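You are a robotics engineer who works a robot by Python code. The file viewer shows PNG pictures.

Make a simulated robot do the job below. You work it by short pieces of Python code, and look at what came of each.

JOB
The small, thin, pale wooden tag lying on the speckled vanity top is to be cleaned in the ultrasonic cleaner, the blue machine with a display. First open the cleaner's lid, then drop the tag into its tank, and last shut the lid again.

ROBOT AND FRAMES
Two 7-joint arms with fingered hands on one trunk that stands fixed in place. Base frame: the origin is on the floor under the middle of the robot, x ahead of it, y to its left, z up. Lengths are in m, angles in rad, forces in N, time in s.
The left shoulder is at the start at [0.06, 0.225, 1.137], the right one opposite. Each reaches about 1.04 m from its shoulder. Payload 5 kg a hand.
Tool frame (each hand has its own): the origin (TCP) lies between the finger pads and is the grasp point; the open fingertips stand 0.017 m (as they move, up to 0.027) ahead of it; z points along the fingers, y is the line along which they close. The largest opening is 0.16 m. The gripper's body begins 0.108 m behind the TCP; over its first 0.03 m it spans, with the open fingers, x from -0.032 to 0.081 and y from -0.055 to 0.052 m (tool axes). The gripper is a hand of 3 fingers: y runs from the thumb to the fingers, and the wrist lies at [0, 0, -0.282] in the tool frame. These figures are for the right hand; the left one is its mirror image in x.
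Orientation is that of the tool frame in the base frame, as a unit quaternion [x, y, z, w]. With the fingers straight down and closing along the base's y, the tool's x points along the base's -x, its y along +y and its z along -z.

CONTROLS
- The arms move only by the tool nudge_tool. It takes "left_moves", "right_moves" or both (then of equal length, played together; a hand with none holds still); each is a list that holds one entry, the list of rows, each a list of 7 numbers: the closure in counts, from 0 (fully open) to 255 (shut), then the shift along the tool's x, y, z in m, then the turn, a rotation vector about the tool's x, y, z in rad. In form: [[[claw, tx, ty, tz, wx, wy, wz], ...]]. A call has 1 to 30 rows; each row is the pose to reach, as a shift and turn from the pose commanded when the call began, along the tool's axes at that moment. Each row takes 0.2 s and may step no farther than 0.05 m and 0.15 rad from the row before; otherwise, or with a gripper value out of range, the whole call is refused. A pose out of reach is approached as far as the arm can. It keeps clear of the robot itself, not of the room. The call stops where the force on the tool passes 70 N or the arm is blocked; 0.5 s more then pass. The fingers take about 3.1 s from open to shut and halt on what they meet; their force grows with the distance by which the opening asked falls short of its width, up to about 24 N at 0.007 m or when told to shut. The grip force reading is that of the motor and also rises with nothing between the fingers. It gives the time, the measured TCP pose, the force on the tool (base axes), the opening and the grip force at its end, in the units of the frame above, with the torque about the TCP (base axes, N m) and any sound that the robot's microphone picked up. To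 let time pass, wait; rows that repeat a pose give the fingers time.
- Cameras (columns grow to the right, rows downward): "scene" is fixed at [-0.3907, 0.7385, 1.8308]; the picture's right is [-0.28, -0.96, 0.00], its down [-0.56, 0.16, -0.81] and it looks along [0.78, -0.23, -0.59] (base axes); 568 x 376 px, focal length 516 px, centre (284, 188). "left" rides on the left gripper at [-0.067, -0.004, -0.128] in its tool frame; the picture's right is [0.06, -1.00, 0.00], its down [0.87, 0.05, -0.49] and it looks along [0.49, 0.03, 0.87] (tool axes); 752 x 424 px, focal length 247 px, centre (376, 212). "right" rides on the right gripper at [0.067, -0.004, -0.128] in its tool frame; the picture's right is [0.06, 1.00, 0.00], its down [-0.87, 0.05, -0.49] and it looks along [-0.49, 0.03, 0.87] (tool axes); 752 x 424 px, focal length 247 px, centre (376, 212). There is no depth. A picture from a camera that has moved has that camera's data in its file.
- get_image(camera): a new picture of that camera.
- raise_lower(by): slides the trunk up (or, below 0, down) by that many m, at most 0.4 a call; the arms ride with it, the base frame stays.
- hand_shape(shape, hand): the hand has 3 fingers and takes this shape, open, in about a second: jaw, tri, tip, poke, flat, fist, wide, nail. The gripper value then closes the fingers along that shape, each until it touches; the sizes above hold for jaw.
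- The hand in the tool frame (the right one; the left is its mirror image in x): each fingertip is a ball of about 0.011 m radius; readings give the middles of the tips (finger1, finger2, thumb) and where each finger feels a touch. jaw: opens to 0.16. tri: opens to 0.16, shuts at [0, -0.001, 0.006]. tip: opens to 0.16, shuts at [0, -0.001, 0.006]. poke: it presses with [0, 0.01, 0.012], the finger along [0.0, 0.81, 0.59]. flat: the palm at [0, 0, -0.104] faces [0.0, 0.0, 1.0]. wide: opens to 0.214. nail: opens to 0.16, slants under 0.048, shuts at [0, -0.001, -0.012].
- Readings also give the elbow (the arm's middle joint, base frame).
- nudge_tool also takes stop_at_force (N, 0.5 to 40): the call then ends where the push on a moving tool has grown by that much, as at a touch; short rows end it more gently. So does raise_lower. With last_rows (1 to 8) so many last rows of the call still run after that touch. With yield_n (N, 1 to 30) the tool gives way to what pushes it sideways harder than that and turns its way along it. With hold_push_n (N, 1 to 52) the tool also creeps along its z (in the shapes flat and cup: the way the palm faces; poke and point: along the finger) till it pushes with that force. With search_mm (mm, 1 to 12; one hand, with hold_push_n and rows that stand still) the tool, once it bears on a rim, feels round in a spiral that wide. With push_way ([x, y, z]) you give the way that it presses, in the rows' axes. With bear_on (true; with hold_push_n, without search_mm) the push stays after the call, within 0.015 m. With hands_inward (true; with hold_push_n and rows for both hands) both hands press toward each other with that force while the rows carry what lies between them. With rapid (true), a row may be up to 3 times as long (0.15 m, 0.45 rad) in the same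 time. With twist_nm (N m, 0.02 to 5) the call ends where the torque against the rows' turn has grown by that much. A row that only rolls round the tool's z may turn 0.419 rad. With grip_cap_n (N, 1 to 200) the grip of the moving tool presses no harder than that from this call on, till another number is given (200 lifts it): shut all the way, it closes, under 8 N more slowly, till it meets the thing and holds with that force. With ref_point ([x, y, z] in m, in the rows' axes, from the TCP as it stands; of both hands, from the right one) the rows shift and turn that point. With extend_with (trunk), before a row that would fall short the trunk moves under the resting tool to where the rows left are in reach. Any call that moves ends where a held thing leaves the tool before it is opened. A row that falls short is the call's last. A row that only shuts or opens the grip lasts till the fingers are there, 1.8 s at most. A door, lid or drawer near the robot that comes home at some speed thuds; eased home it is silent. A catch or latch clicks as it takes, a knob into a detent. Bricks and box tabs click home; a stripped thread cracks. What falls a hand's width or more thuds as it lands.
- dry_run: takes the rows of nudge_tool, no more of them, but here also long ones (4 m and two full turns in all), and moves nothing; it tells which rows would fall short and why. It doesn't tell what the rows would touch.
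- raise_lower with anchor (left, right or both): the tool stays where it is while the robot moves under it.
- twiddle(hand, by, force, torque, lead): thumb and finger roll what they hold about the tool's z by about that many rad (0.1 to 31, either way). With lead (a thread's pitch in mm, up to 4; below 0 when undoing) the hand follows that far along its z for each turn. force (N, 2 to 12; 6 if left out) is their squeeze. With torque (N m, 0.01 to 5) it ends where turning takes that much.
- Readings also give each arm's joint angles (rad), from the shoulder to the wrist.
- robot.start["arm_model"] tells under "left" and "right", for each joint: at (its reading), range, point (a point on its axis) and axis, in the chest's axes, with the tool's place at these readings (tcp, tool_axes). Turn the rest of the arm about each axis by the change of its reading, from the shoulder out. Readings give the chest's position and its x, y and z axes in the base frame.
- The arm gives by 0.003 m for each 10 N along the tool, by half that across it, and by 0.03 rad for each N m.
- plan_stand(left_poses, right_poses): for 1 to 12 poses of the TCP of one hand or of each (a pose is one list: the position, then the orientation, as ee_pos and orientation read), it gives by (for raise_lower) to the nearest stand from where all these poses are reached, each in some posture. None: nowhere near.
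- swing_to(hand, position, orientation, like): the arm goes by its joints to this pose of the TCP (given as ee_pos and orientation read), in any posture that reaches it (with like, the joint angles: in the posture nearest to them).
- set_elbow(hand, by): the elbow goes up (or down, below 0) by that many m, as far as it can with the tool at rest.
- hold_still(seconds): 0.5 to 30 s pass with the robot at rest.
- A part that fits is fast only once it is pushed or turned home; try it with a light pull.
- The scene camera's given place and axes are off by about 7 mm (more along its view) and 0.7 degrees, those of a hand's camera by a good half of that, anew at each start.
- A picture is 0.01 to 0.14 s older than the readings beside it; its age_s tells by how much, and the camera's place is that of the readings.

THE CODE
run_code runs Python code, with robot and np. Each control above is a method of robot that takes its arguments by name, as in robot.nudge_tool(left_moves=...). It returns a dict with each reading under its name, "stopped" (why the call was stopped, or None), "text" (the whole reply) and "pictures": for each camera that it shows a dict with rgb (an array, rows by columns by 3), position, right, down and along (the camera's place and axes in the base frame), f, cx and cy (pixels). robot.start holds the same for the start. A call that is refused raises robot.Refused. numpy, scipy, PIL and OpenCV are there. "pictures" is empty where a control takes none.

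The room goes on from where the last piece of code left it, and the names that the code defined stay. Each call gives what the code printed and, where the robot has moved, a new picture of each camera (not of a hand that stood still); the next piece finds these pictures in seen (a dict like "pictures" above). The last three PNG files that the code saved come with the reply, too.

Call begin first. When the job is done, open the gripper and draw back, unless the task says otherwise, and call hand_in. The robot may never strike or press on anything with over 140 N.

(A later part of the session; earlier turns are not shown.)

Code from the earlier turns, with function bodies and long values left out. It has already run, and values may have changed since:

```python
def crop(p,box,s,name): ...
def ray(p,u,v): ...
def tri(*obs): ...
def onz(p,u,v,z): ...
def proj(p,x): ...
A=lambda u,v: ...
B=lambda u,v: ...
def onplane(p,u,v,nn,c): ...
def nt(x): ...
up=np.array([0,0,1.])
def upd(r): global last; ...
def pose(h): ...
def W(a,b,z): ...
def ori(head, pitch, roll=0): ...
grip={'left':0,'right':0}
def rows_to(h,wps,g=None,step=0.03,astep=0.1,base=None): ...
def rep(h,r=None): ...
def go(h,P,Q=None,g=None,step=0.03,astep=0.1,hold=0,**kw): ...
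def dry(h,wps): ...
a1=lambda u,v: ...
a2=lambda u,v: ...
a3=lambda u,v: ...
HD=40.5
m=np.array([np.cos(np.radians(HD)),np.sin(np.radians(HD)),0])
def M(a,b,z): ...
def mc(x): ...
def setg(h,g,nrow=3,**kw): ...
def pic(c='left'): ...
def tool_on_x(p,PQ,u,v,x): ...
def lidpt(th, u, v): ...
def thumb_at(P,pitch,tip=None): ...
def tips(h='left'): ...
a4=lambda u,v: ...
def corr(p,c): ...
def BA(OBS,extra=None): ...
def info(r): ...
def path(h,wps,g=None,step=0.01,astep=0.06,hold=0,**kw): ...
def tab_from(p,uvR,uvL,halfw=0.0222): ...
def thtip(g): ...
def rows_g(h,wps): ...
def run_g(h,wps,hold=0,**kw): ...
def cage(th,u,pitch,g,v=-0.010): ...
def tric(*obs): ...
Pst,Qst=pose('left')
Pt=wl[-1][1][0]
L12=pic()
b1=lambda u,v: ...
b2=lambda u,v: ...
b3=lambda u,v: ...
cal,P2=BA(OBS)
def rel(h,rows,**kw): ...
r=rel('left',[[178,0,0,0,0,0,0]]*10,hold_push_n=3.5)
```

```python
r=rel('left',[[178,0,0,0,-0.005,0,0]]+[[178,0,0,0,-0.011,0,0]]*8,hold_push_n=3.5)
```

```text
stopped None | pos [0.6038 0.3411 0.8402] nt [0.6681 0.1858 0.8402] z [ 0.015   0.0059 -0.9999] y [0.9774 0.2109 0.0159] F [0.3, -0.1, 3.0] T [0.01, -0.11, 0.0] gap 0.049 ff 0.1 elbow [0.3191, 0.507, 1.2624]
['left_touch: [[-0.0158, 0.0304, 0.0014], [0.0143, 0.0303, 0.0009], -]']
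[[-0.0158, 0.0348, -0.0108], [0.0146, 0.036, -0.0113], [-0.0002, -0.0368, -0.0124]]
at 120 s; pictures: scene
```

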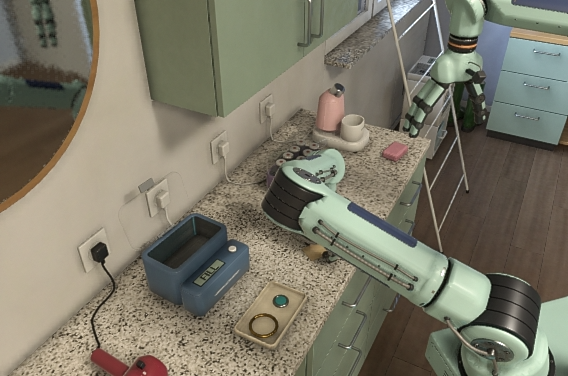

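```python
r=rel('left',[[178,0,0,0,-0.005,0,0]]+[[178,0,0,0,-0.011,0,0]]*8,hold_push_n=4)
crop(pic(),(256,100,516,290),5,'a.png')
```

```text
stopped None | pos [0.6039 0.341  0.8401] nt [0.6681 0.1859 0.8401] z [ 0.0166  0.0046 -0.9999] y [0.9774 0.2109 0.0172] F [0.4, 0.5, 4.9] T [-0.03, 0.06, -0.01] gap 0.0489 ff 0.1 elbow [0.3191, 0.507, 1.2624]
['left_touch: [[-0.0146, 0.0306, 0.0012], [0.0152, 0.0287, 0.0017], [0.0001, -0.0315, -0.0013]]']
[[-0.0158, 0.0348, -0.0108], [0.0146, 0.036, -0.0113], [0.0, -0.0365, -0.0117]]
at 122 s; pictures: scene, a.png
```

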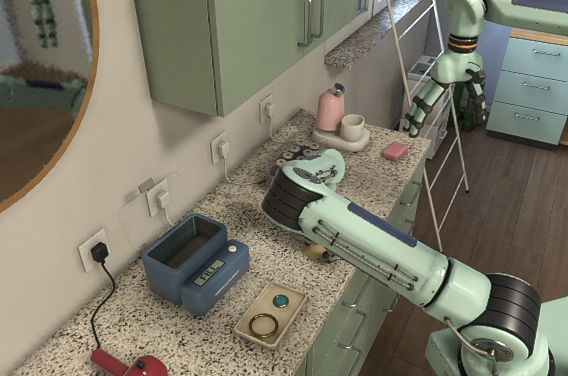

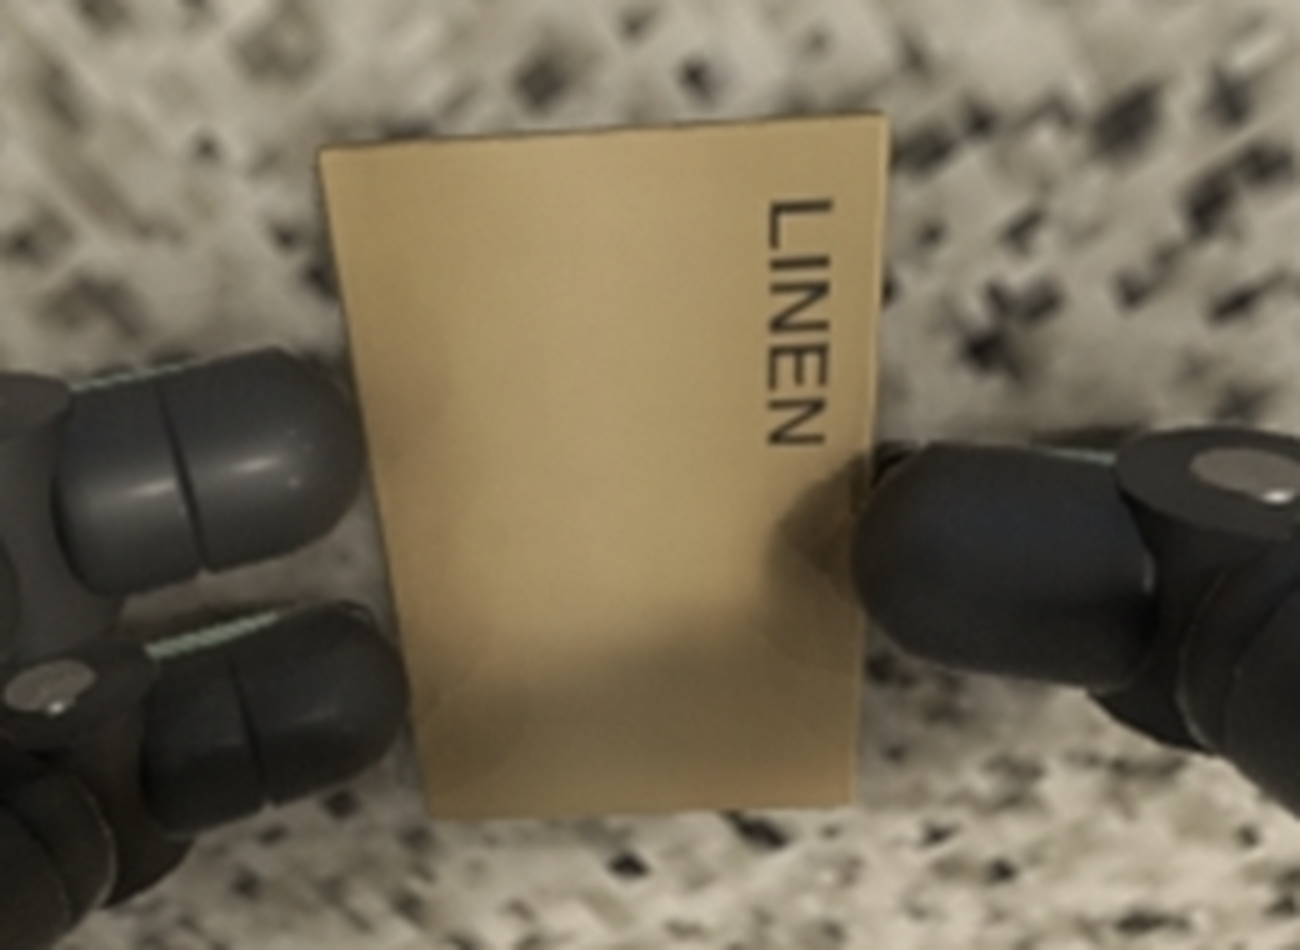

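```python
r=rel('left',[[208,0,0,0,0,0,0]]*8,hold_push_n=3.5,grip_cap_n=5)
crop(pic(),(256,100,516,290),5,'a.png')
```

```text
stopped None | pos [0.6024 0.3413 0.8389] nt [0.6673 0.1846 0.8389] z [ 0.015   0.0059 -0.9999] y [0.9774 0.2109 0.0159] F [-0.4, 0.0, 3.9] T [0.02, 0.03, 0.02] gap 0.0467 ff 5.1 elbow [0.3191, 0.507, 1.2624]
['left_touch: [[-0.0163, 0.0274, -0.0018], [0.0157, 0.0264, -0.0023], [0.0015, -0.0306, -0.0017]]']
[[-0.0155, 0.0327, -0.012], [0.0158, 0.0332, -0.0128], [0.0001, -0.0368, -0.0124]]
at 124 s; pictures: scene, a.png
```

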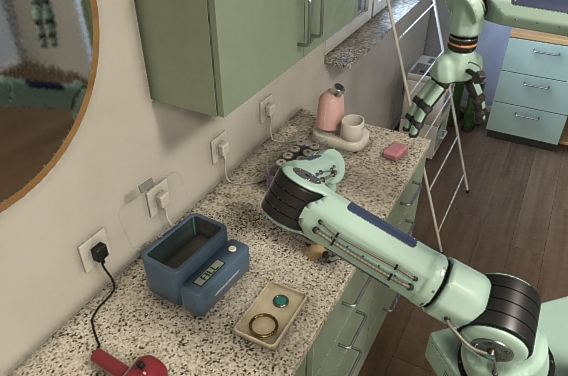

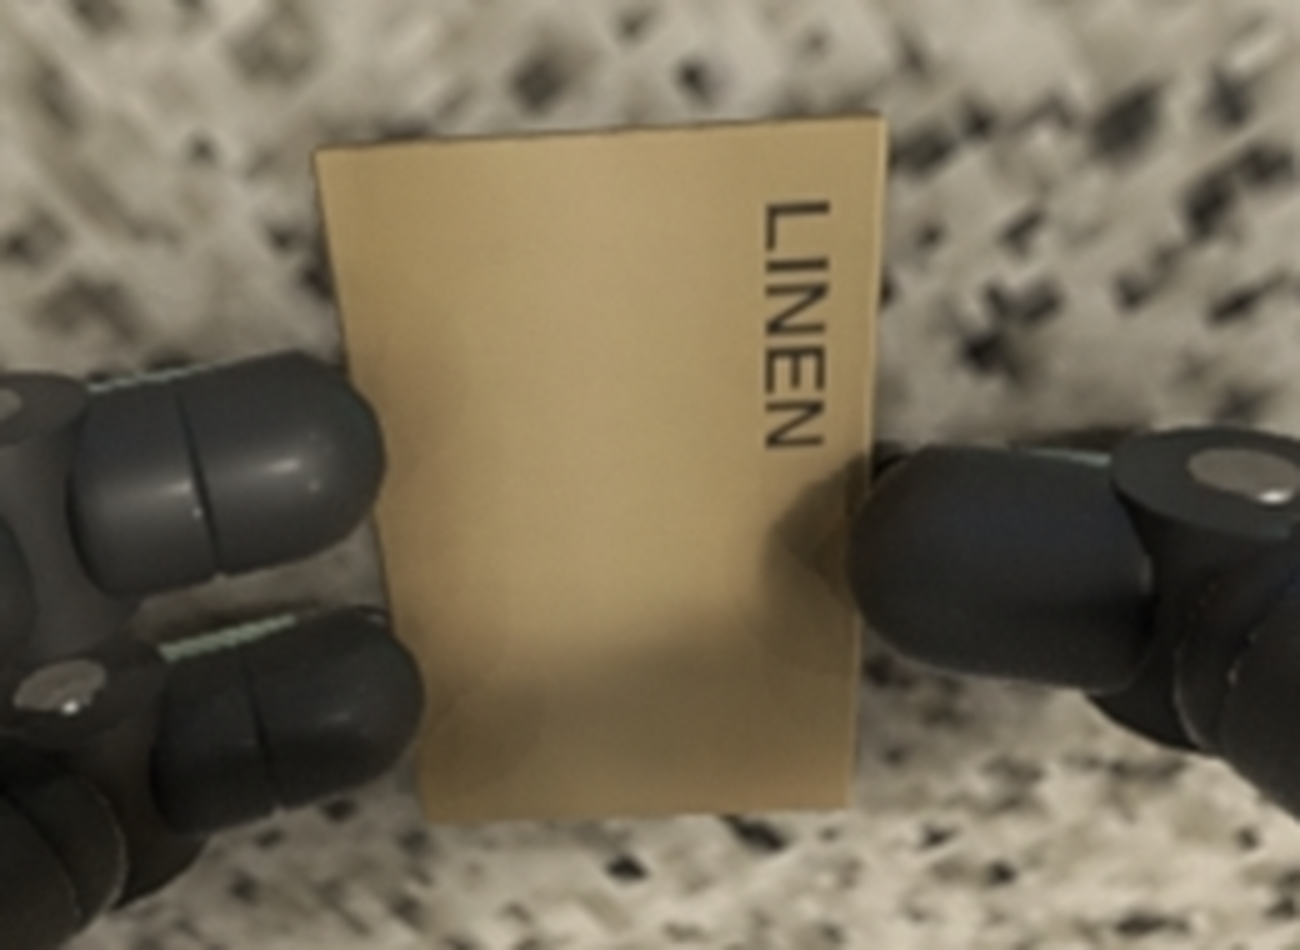

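```python
r=rel('left',[[215,0,0,0,0,0,0]]*10,hold_push_n=2.5,grip_cap_n=9)
crop(pic(),(256,100,516,290),5,'a.png')
```

```text
stopped None | pos [0.6026 0.3414 0.8393] nt [0.6675 0.1847 0.8393] z [ 0.0138  0.0043 -0.9999] y [0.9774 0.2109 0.0144] F [-1.2, 0.8, 3.3] T [0.0, 0.13, -0.01] gap 0.0462 ff 8.6 elbow [0.3191, 0.507, 1.2624]
['left_touch: [[-0.015, 0.0271, -0.0005], [0.0169, 0.0269, -0.0015], [0.0003, -0.0295, -0.0008]]']
[[-0.0149, 0.0336, -0.0106], [0.0148, 0.0326, -0.0111], [0.0001, -0.0368, -0.0124]]
at 126 s; pictures: scene, a.png
```

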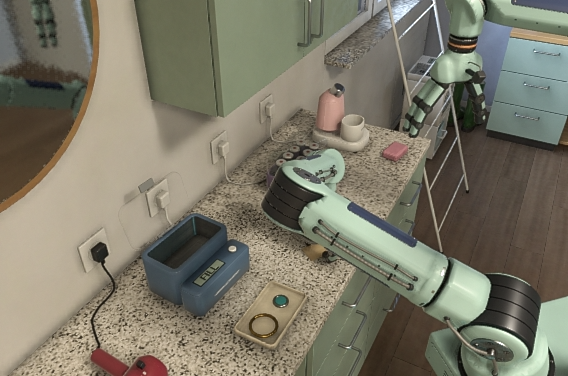

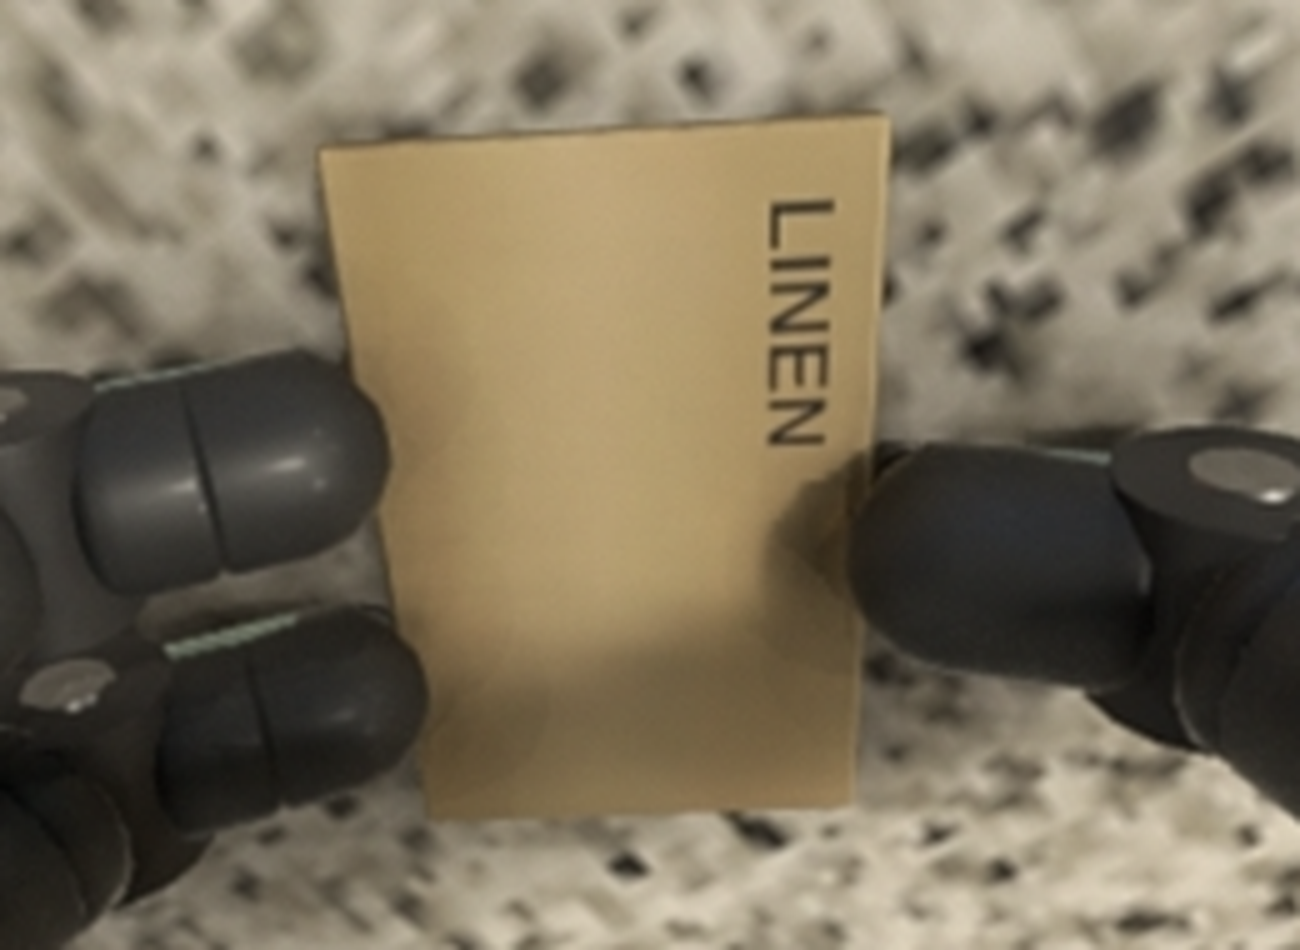

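```python
r=rel('left',[[215,0,0,-z,0,0,0] for z in (0.001,0.002,0.004,0.006,0.009,0.012,0.012,0.012)])
crop(pic(),(256,100,516,290),5,'a.png')
```

```text
stopped None | pos [0.6022 0.3401 0.8513] nt [0.6663 0.1853 0.8513] z [ 0.0166  0.0046 -0.9999] y [0.9774 0.2109 0.0172] F [-0.5, 0.3, -0.1] T [-0.01, 0.02, 0.03] gap 0.0454 ff 8.9 elbow [0.3139, 0.5078, 1.2704]
['left_touch: [[-0.0156, 0.0269, -0.0003], [0.0169, 0.0278, -0.0017], [0.0009, -0.0282, -0.0006]]']
[[-0.0149, 0.0336, -0.0106], [0.0148, 0.0321, -0.0109], [0.0002, -0.0356, -0.0119]]
at 128 s; pictures: scene, left, a.png
```

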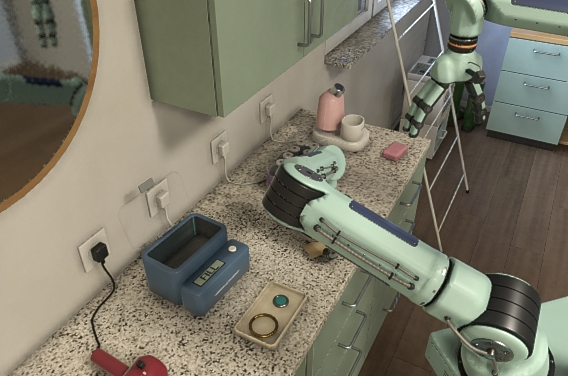

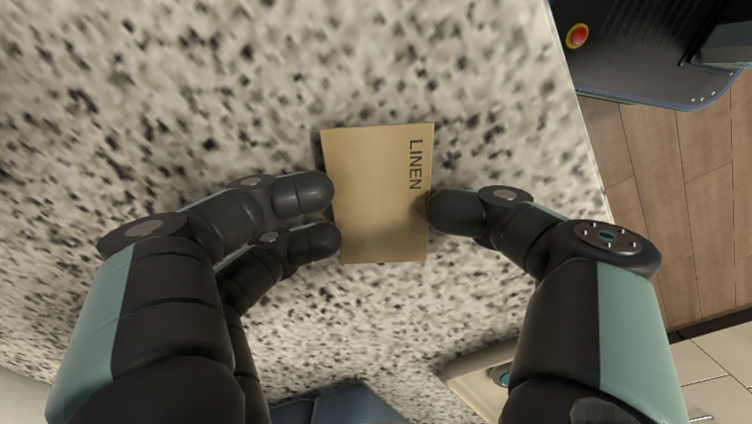

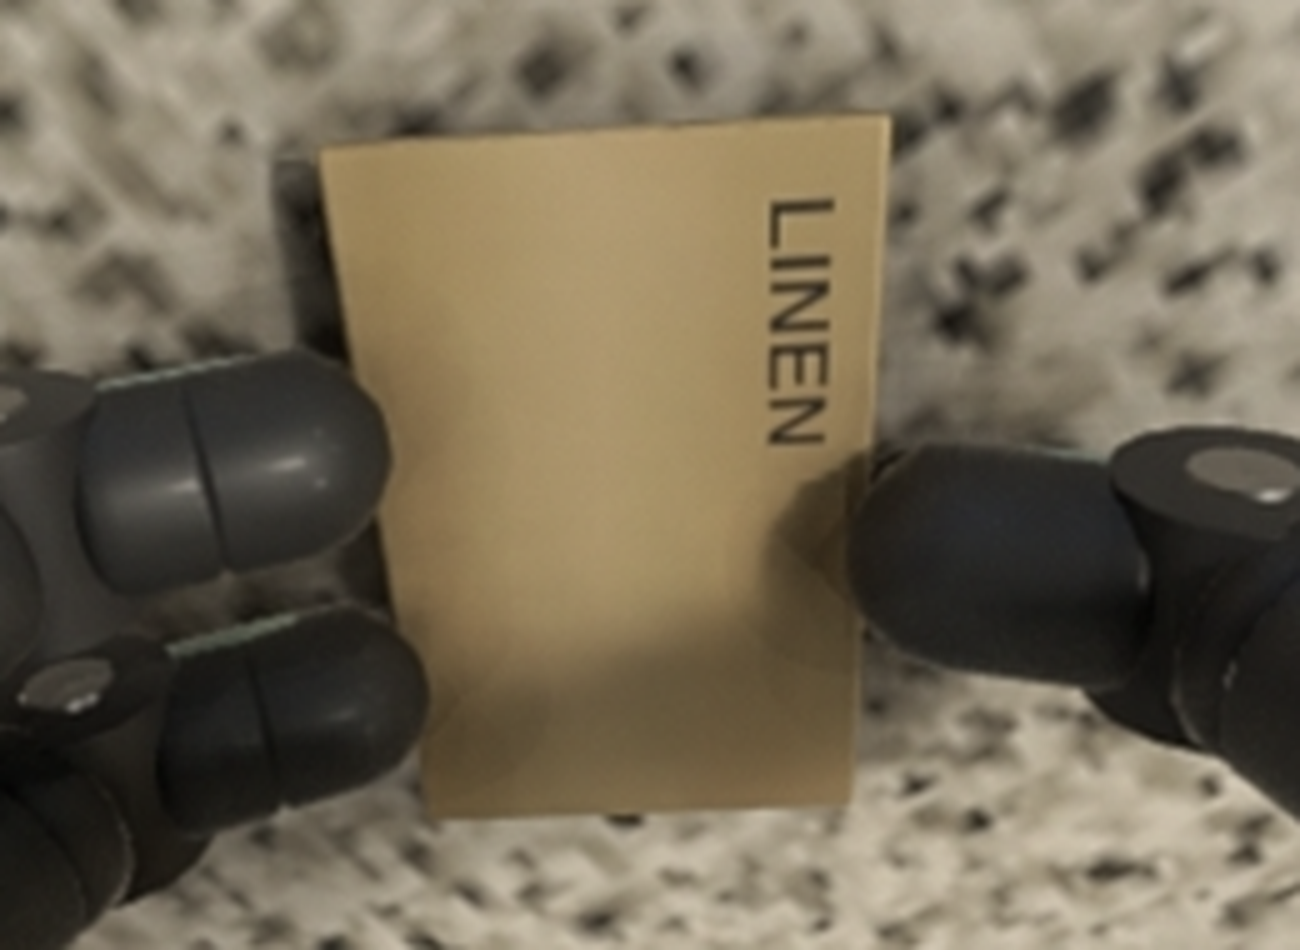

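```python
r=rel('left',[[215,0,0,-0.008*i,0,0,0] for i in range(1,21)])
p=pic();PQ=pose('left');q=corr(p,cal)
print('thumb',tool_on_x(q,PQ,604,235,-0.017),tool_on_x(q,PQ,503,192,-0.013))
print('finger',tool_on_x(q,PQ,142,229,-0.030),tool_on_x(q,PQ,252,182,-0.027))
def tool_on_z(p,PQ,u,v,z):
    P,Q=PQ;o,d=ray(p,u,v);o=Q.inv().apply(o-P);d=Q.inv().apply(d);return o+d*(z-o[2])/d[2]
print([tool_on_z(q,PQ,256+u/5,100+v/5,-0.0015) for u,v in((320,150),(892,116),(850,803),(430,820))])
# tank rim from the lid-open view
q12=corr(L12,cal)
for nm,(u,v) in dict(backin=(200+675/3,40+250/3),frontin=(200+985/3,40+200/3),frontin2=(200+930/3,40+450/3),backout=(200+645/3,40+150/3)).items(): print(nm,mc(onz(q12,u,v,0.958)))
for k in ('tabFL','hingeL','dFL'): print(k,mc(P2[k]))
for o in ([a1(150,512),a2(267,741),a3(310,425)],[a1(917,482),a2(1168,715),a3(1045,600)]): print(mc(tric(*o)[0]))
```

```text
stopped None | pos [0.5992 0.3408 1.0099] nt [0.6647 0.1827 1.0099] z [ 0.0166  0.0046 -0.9999] y [0.9774 0.2109 0.0172] F [0.2, 0.1, -0.2] T [-0.04, 0.02, -0.01] gap 0.0463 ff 8.8 elbow [0.2771, 0.4812, 1.3628]
['left_touch: [[-0.0163, 0.0268, -0.0006], [0.0165, 0.0271, -0.0013], [0.0012, -0.0279, -0.0015]]']
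[[-0.0149, 0.0336, -0.0106], [0.0159, 0.0327, -0.0108], [0.0002, -0.0356, -0.0119]]
thumb [-0.017  -0.0688 -0.0627] [-0.013  -0.0572 -0.0208]
finger [-0.03    0.0685 -0.0663] [-0.027   0.0552 -0.026 ]
[array([-0.0424,  0.0277, -0.0015]), array([-0.0422, -0.0277, -0.0015]), array([ 0.0431, -0.027 , -0.0015]), array([ 0.0426,  0.0278, -0.0015])]
backin [0.1289 0.0129 0.958 ]
frontin [0.0303 0.0306 0.958 ]
frontin2 [ 0.0297 -0.0542  0.958 ]
backout [0.1416 0.0473 0.958 ]
tabFL [ 0.001  -0.0222  0.9707]
hingeL [ 0.1445 -0.0298  0.9679]
dFL [-0.0315 -0.0779  0.9263]
[ 0.0355 -0.0889  0.9594]
[0.0377 0.0896 0.9566]
at 133 s; pictures: scene, left
```

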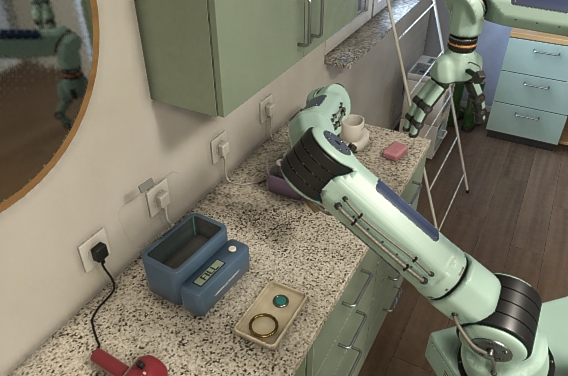

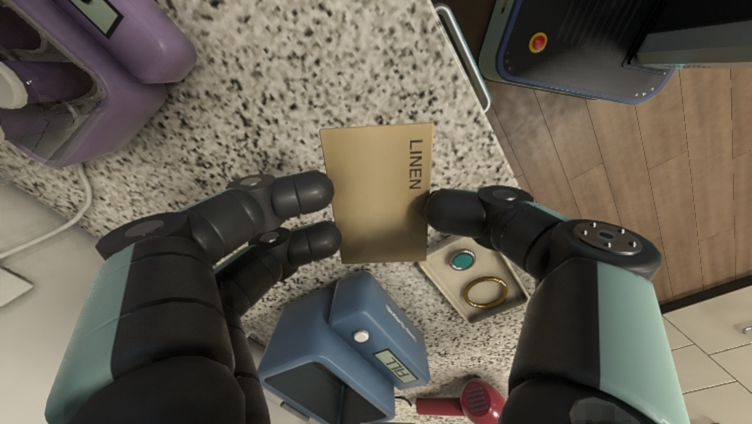

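```python
Qd=ori(HD,80,90)
wps=[(M(-0.03,0.03,1.015),ori(HD-5,82,90)),(M(0.05,0,1.012),Qd),(M(0.076,0,1.005),Qd)]
dry('left',wps+[(M(0.078,0,0.972),Qd)])
r=path('left',wps[:1],step=0.015,astep=0.05)
r=path('left',wps[1:],step=0.008,stop_at_force=3)
crop(pic(),(226,40,566,320),4,'a.png');crop(pic('scene'),(100,110,340,290),5,'b.png')
```

```text
11 every row is in reach
left fingertips at the last pose, as now bent (base frame): [[0.645, 0.707, 0.991], [0.626, 0.73, 0.991], [0.584, 0.675, 0.98]]
stopped None | pos [0.5512 0.6066 1.0169] nt [ 0.8187 -0.0392  1.0169] z [ 0.1171  0.0878 -0.9892] y [0.8062 0.5733 0.1463] F [0.7, -0.5, 1.1] T [0.02, 0.03, 0.01] gap 0.0462 ff 9.6 elbow [0.1726, 0.5372, 1.3699]
['left_touch: [[-0.0165, 0.0281, -0.0004], [0.0161, 0.0279, -0.001], [0.0016, -0.0274, -0.0017]]']
stopped None | pos [0.6099 0.6985 1.0044] nt [ 0.9252 -0.0626  1.0044] z [ 0.1331  0.1034 -0.9857] y [0.7477 0.6424 0.1683] F [0.1, -0.2, -1.0] T [0.02, -0.04, 0.01] gap 0.0461 ff 9.2 elbow [0.2396, 0.5493, 1.2967]
['left_touch: [[-0.0178, 0.0282, -0.0005], [0.016, 0.0272, -0.0006], [0.0008, -0.0273, -0.0007]]']
at 142 s; pictures: scene, left, a.png, b.png
```

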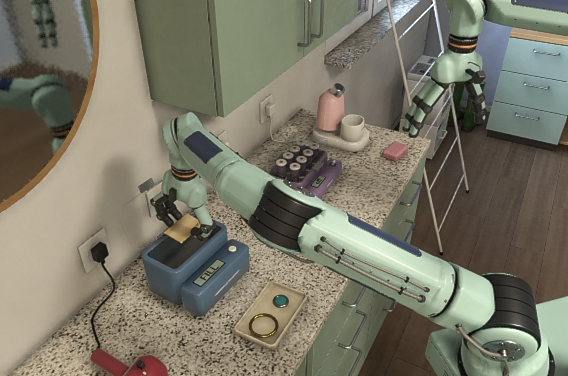

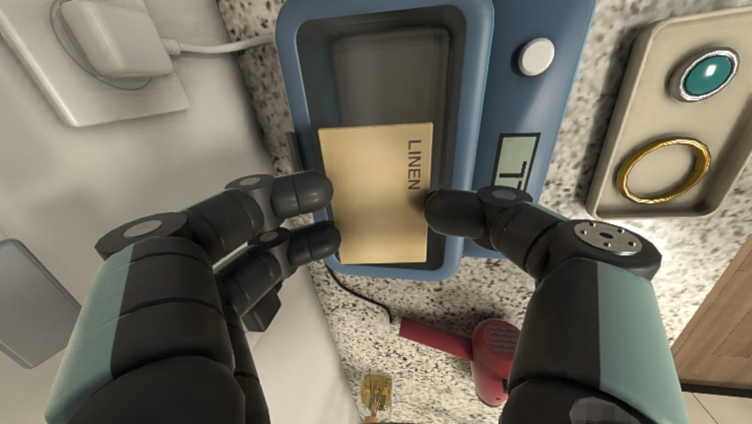

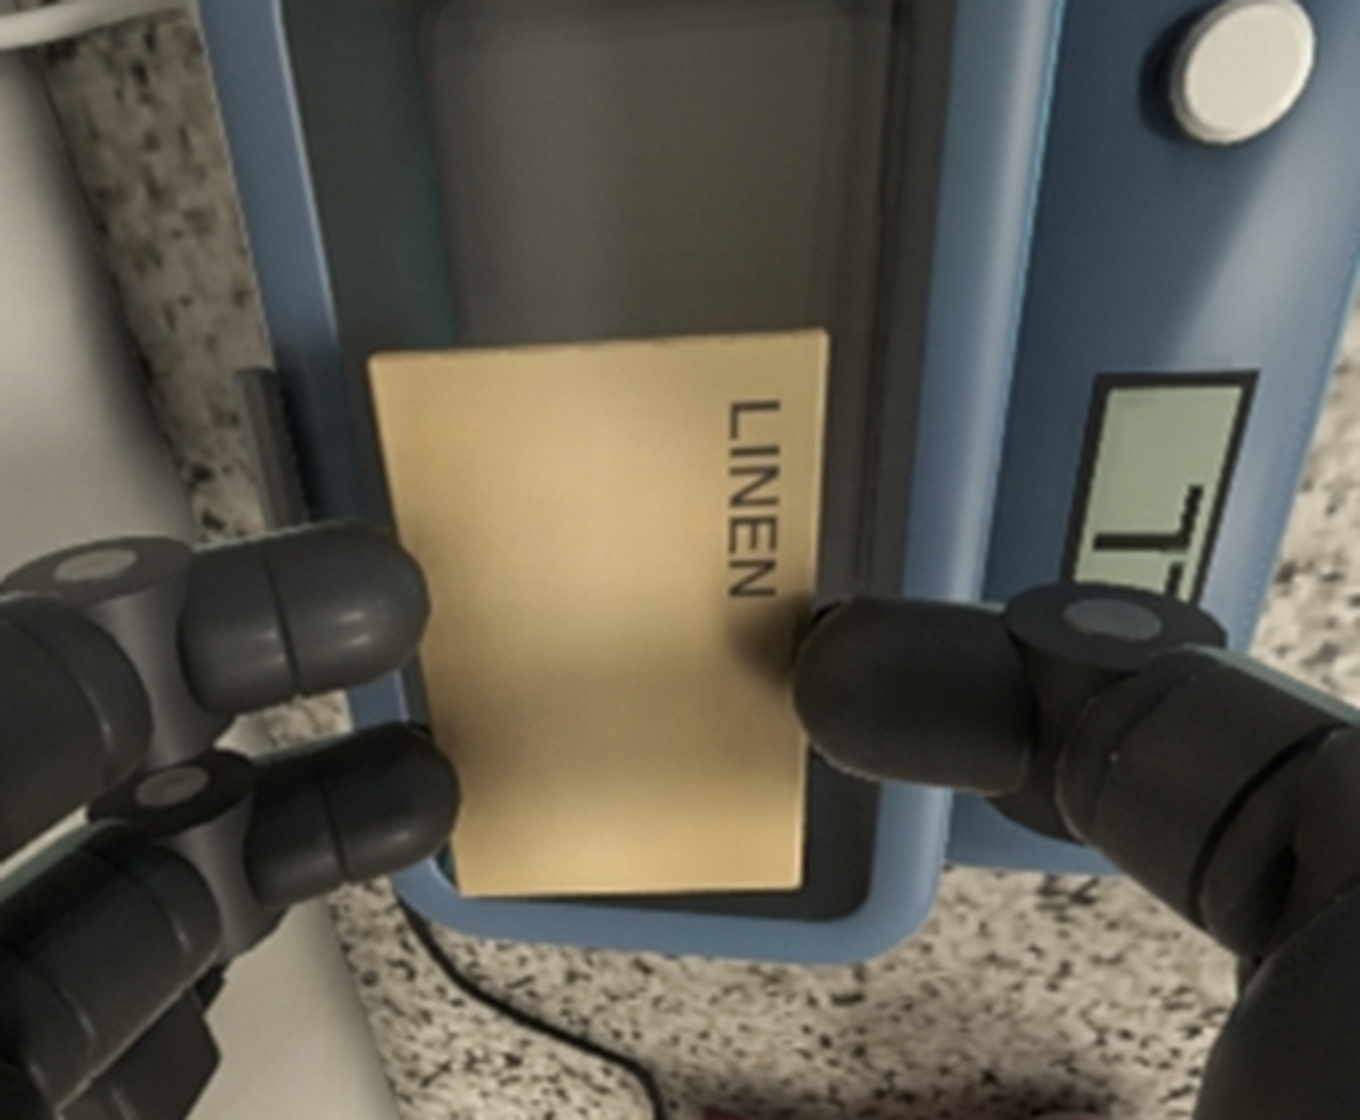

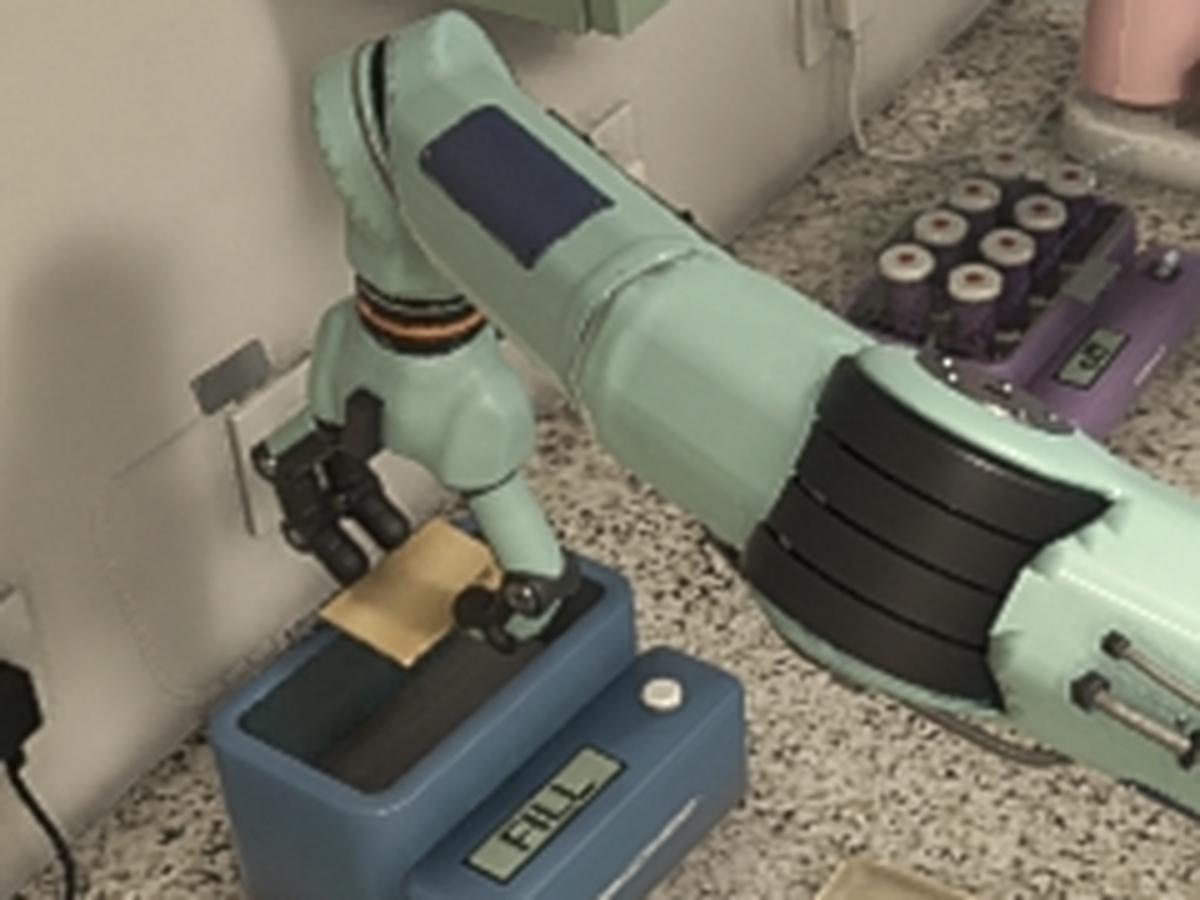

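```python
r=path('left',[(M(0.078,0,0.973),Qd)],step=0.004,stop_at_force=2.5,hold=2)
print(mc(pose('left')[0]))
p=pic();crop(p,(226,40,566,320),4,'a.png');crop(pic('scene'),(100,110,340,290),5,'b.png')
```

```text
stopped None | pos [0.6126 0.7016 0.9737] nt [ 0.9293 -0.0629  0.9737] z [ 0.1292  0.1182 -0.9845] y [0.7493 0.6387 0.175 ] F [-1.7, -0.7, -0.1] T [0.0, 0.03, 0.03] gap 0.0464 ff 8.8 elbow [0.2405, 0.5512, 1.2883]
['left_touch: [[-0.0156, 0.027, -0.0012], [0.015, 0.0267, -0.0009], [0.0018, -0.0275, -0.0012]]']
[ 0.079  -0.0009  0.9737]
at 144 s; pictures: scene, left, a.png, b.png
```

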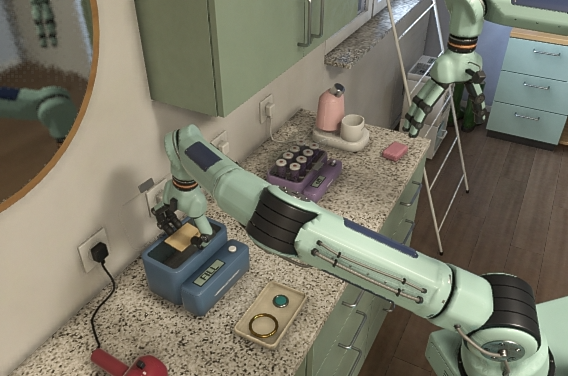

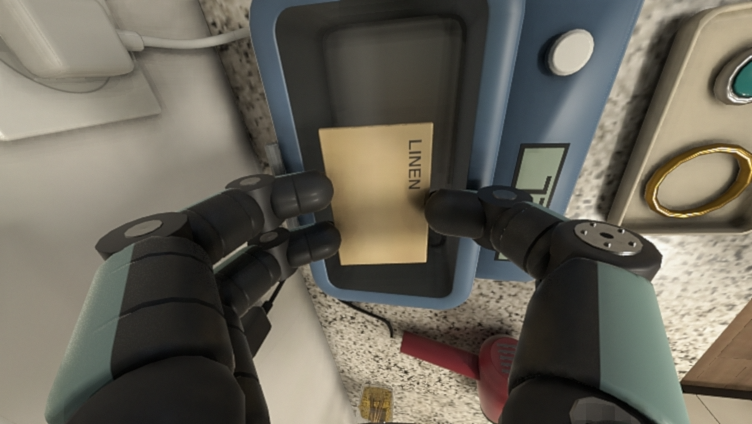

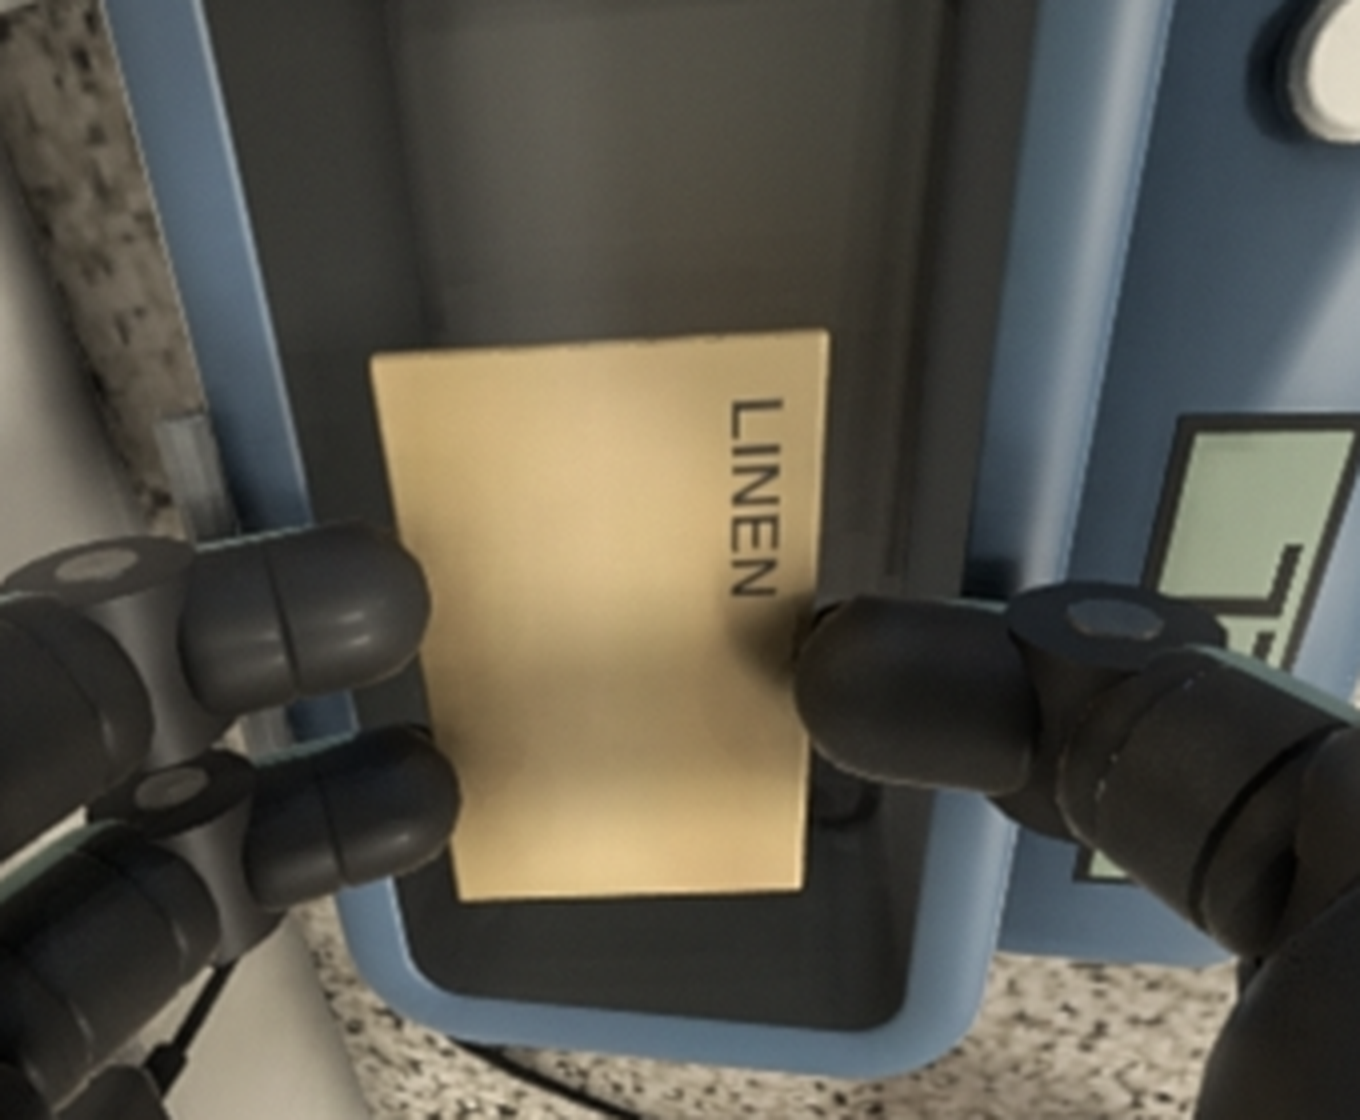

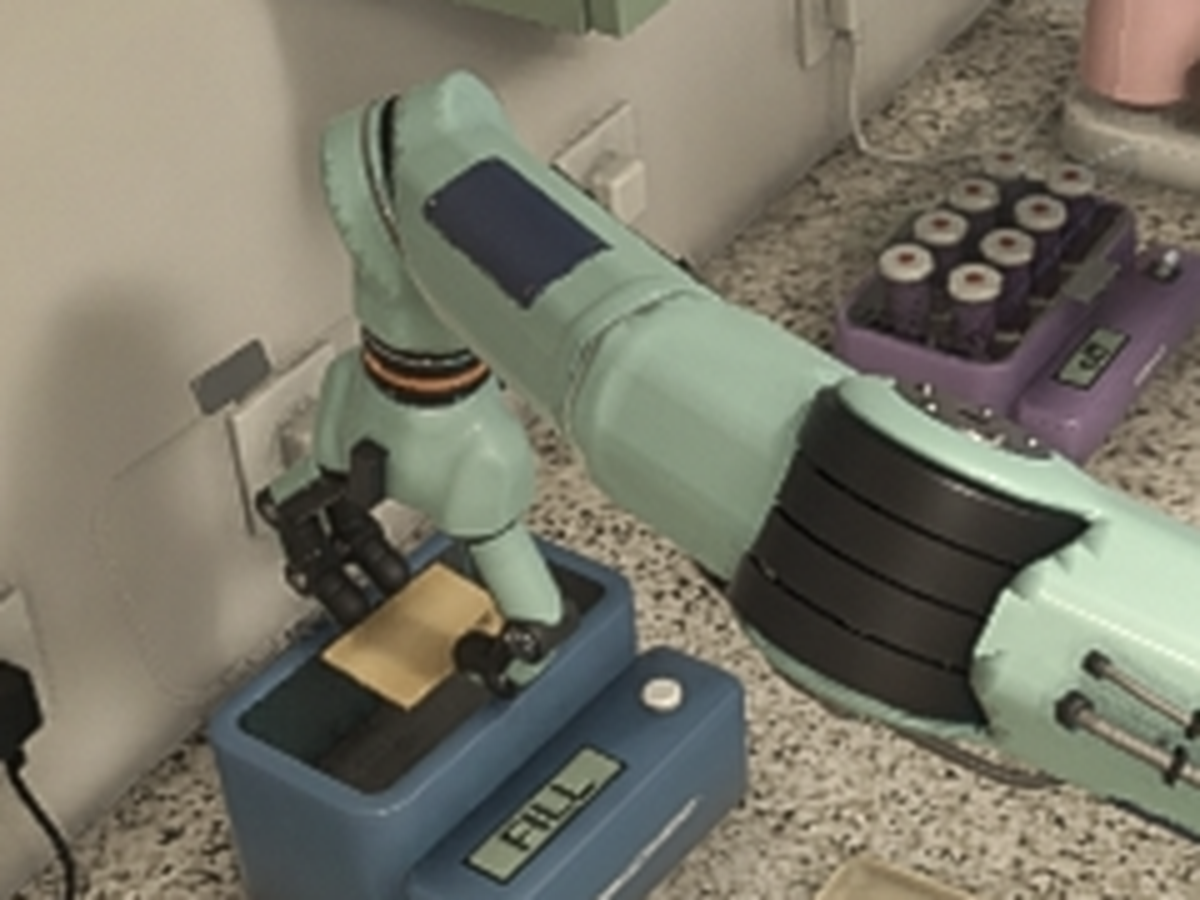

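```python
r=rel('left',[[168,0,0,0,0,0,0]]*6);print(r['text'].split('\n')[-3:])
p=pic();crop(p,(226,0,566,320),4,'a.png');crop(pic('scene'),(100,110,340,290),5,'b.png')
```

```text
stopped None | pos [0.6125 0.7016 0.9738] nt [ 0.9292 -0.063   0.9738] z [ 0.129   0.1183 -0.9846] y [0.7476 0.6407 0.1749] F [-0.1, 0.1, 0.3] T [-0.01, 0.0, -0.04] gap 0.0548 ff 0.1 elbow [0.2405, 0.5512, 1.2883]
[]
[[-0.0151, 0.0378, -0.0068], [0.0152, 0.0381, -0.0061], [0.0, -0.0395, -0.008]]
['trunk travel left (down, up): [-0.525, 0.065]', 'chest position: [0.0001, 0.0006, 1.1364]', 'chest axes: [[1.0, 0.0, -0.0001], [0.0, 1.0, -0.0002], [0.0001, 0.0002, 1.0]]']
at 146 s; pictures: scene, left, a.png, b.png
```

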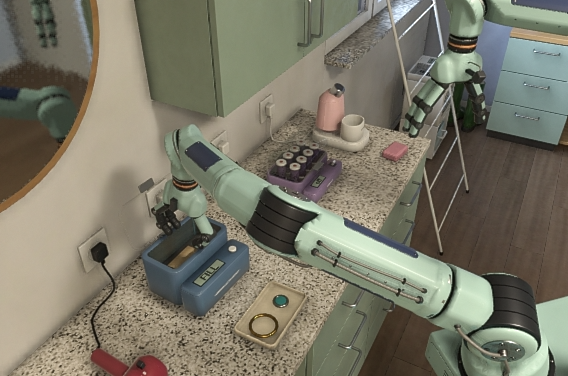

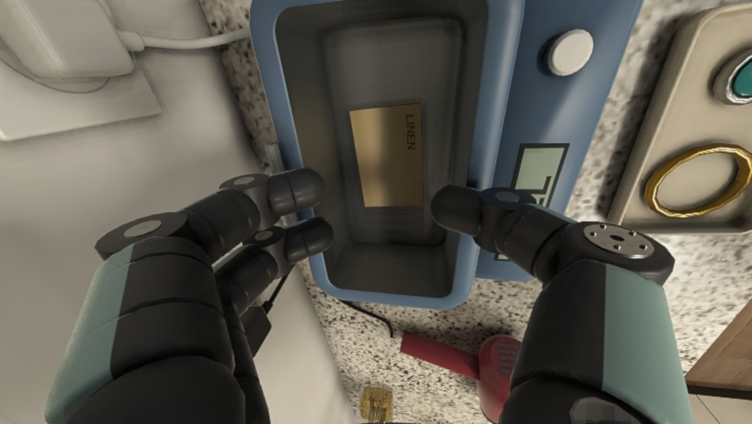

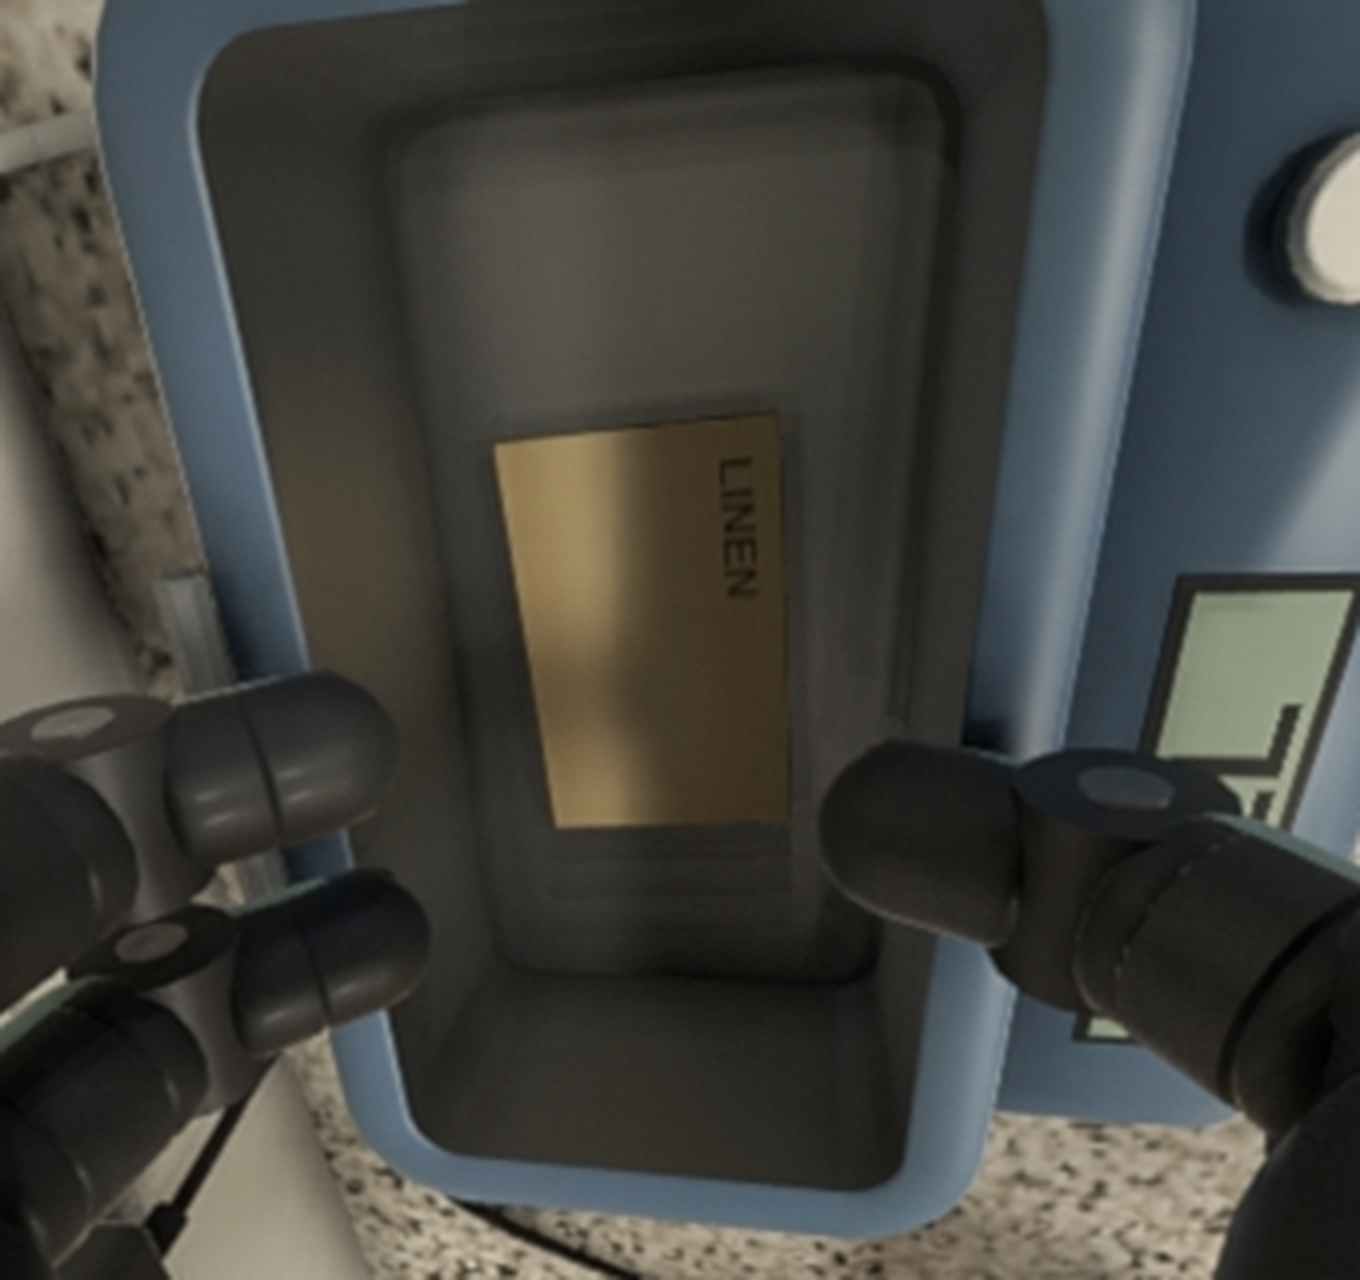

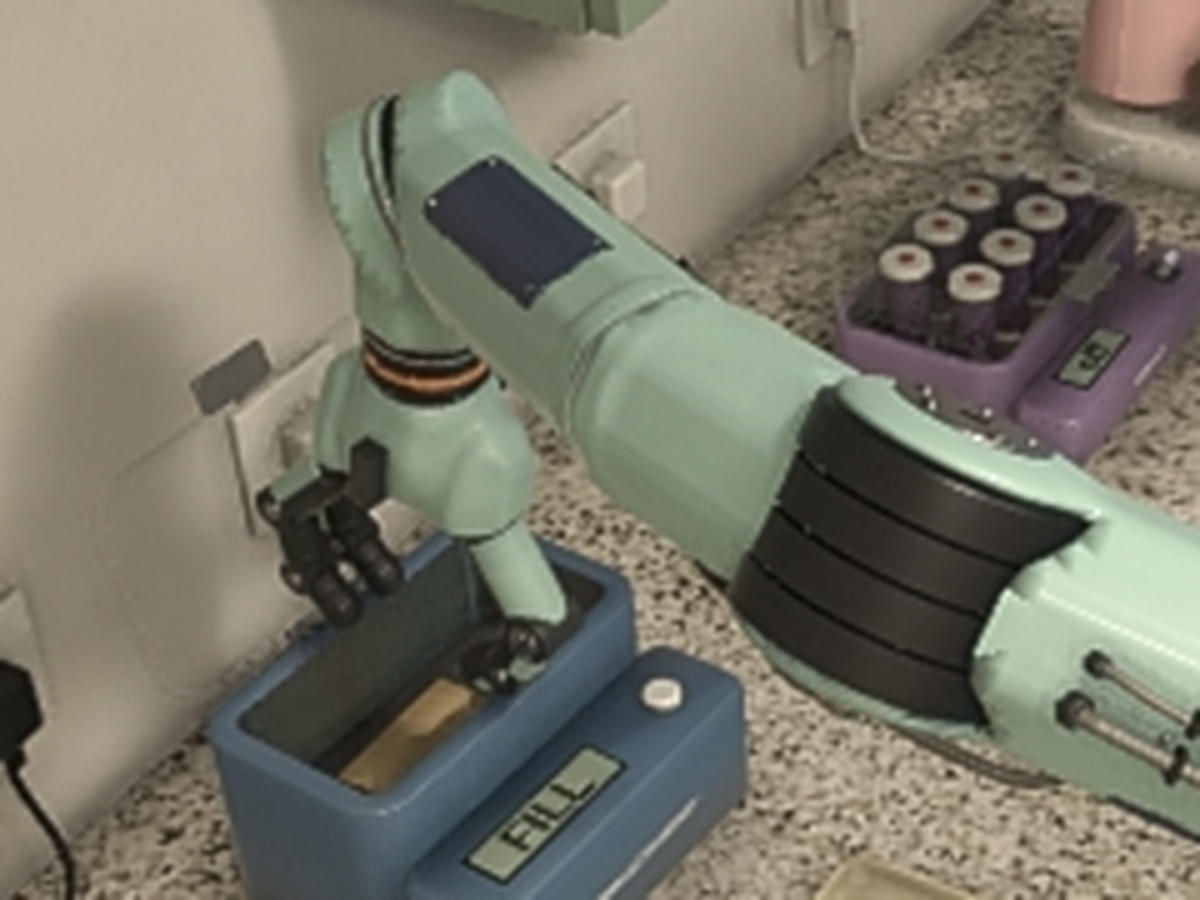

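```python
r=path('left',[(M(0.07,0,1.01),Qd),(M(-0.01,0,1.10),ori(HD,62,90))],step=0.015)
r=upd(robot.hand_shape(shape='jaw',hand='left'));grip['left']=0
setg('left',205,nrow=4,grip_cap_n=200);setg('left',205,nrow=2)
print(mc(Pst),mc(Pt))
r=path('left',[(Pt-0.09*m+0.009*up,Qst)],step=0.02)
r=path('left',[(Pt-0.001*m+0.002*up,Qst)],step=0.012,stop_at_force=3)
print([mc(x) for x in tips()])
crop(pic(),(250,60,570,300),4,'a.png');crop(pic('scene'),(100,110,340,290),5,'b.png')
```

```text
stopped None | pos [0.5436 0.6418 1.0986] nt [ 0.8382 -0.0694  1.0986] z [ 0.3606  0.3061 -0.8811] y [0.6683 0.5741 0.473 ] F [0.3, 0.9, 0.0] T [0.01, 0.03, -0.05] gap 0.0548 ff 0.1 elbow [0.1082, 0.4833, 1.4436]
[]
205 None 0.0321 0.0 [[-0.0153, 0.0257, 0.0062], [0.0154, 0.0268, 0.0058], [-0.0003, -0.028, 0.0031]]
205 None 0.0321 0.1 [[-0.0153, 0.0257, 0.0062], [0.0154, 0.0268, 0.0058], [-0.0003, -0.0269, 0.0051]]
[0.1783 0.0017 1.0849] [0.1853 0.0017 1.1241]
stopped None | pos [0.6284 0.7086 1.1329] nt [ 0.9454 -0.0567  1.1329] z [ 0.3482  0.2992 -0.8884] y [0.6774 0.5747 0.4591] F [0.0, -0.2, 0.4] T [0.02, 0.0, 0.0] gap 0.0322 ff 0.1 elbow [0.1867, 0.5245, 1.371]
[]
stopped None | pos [0.6933 0.7708 1.1272] nt [ 1.0353 -0.0548  1.1272] z [ 0.3578  0.3119 -0.8802] y [0.6657 0.5758 0.4747] F [0.4, -0.4, -0.6] T [-0.02, 0.0, -0.01] gap 0.0322 ff 0.1 elbow [0.287, 0.5162, 1.3002]
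[]
[array([0.211 , 0.014 , 1.1339]), array([ 0.2116, -0.0167,  1.1348]), array([ 0.1641, -0.0007,  1.1099])]
at 160 s; pictures: scene, left, a.png, b.png
```

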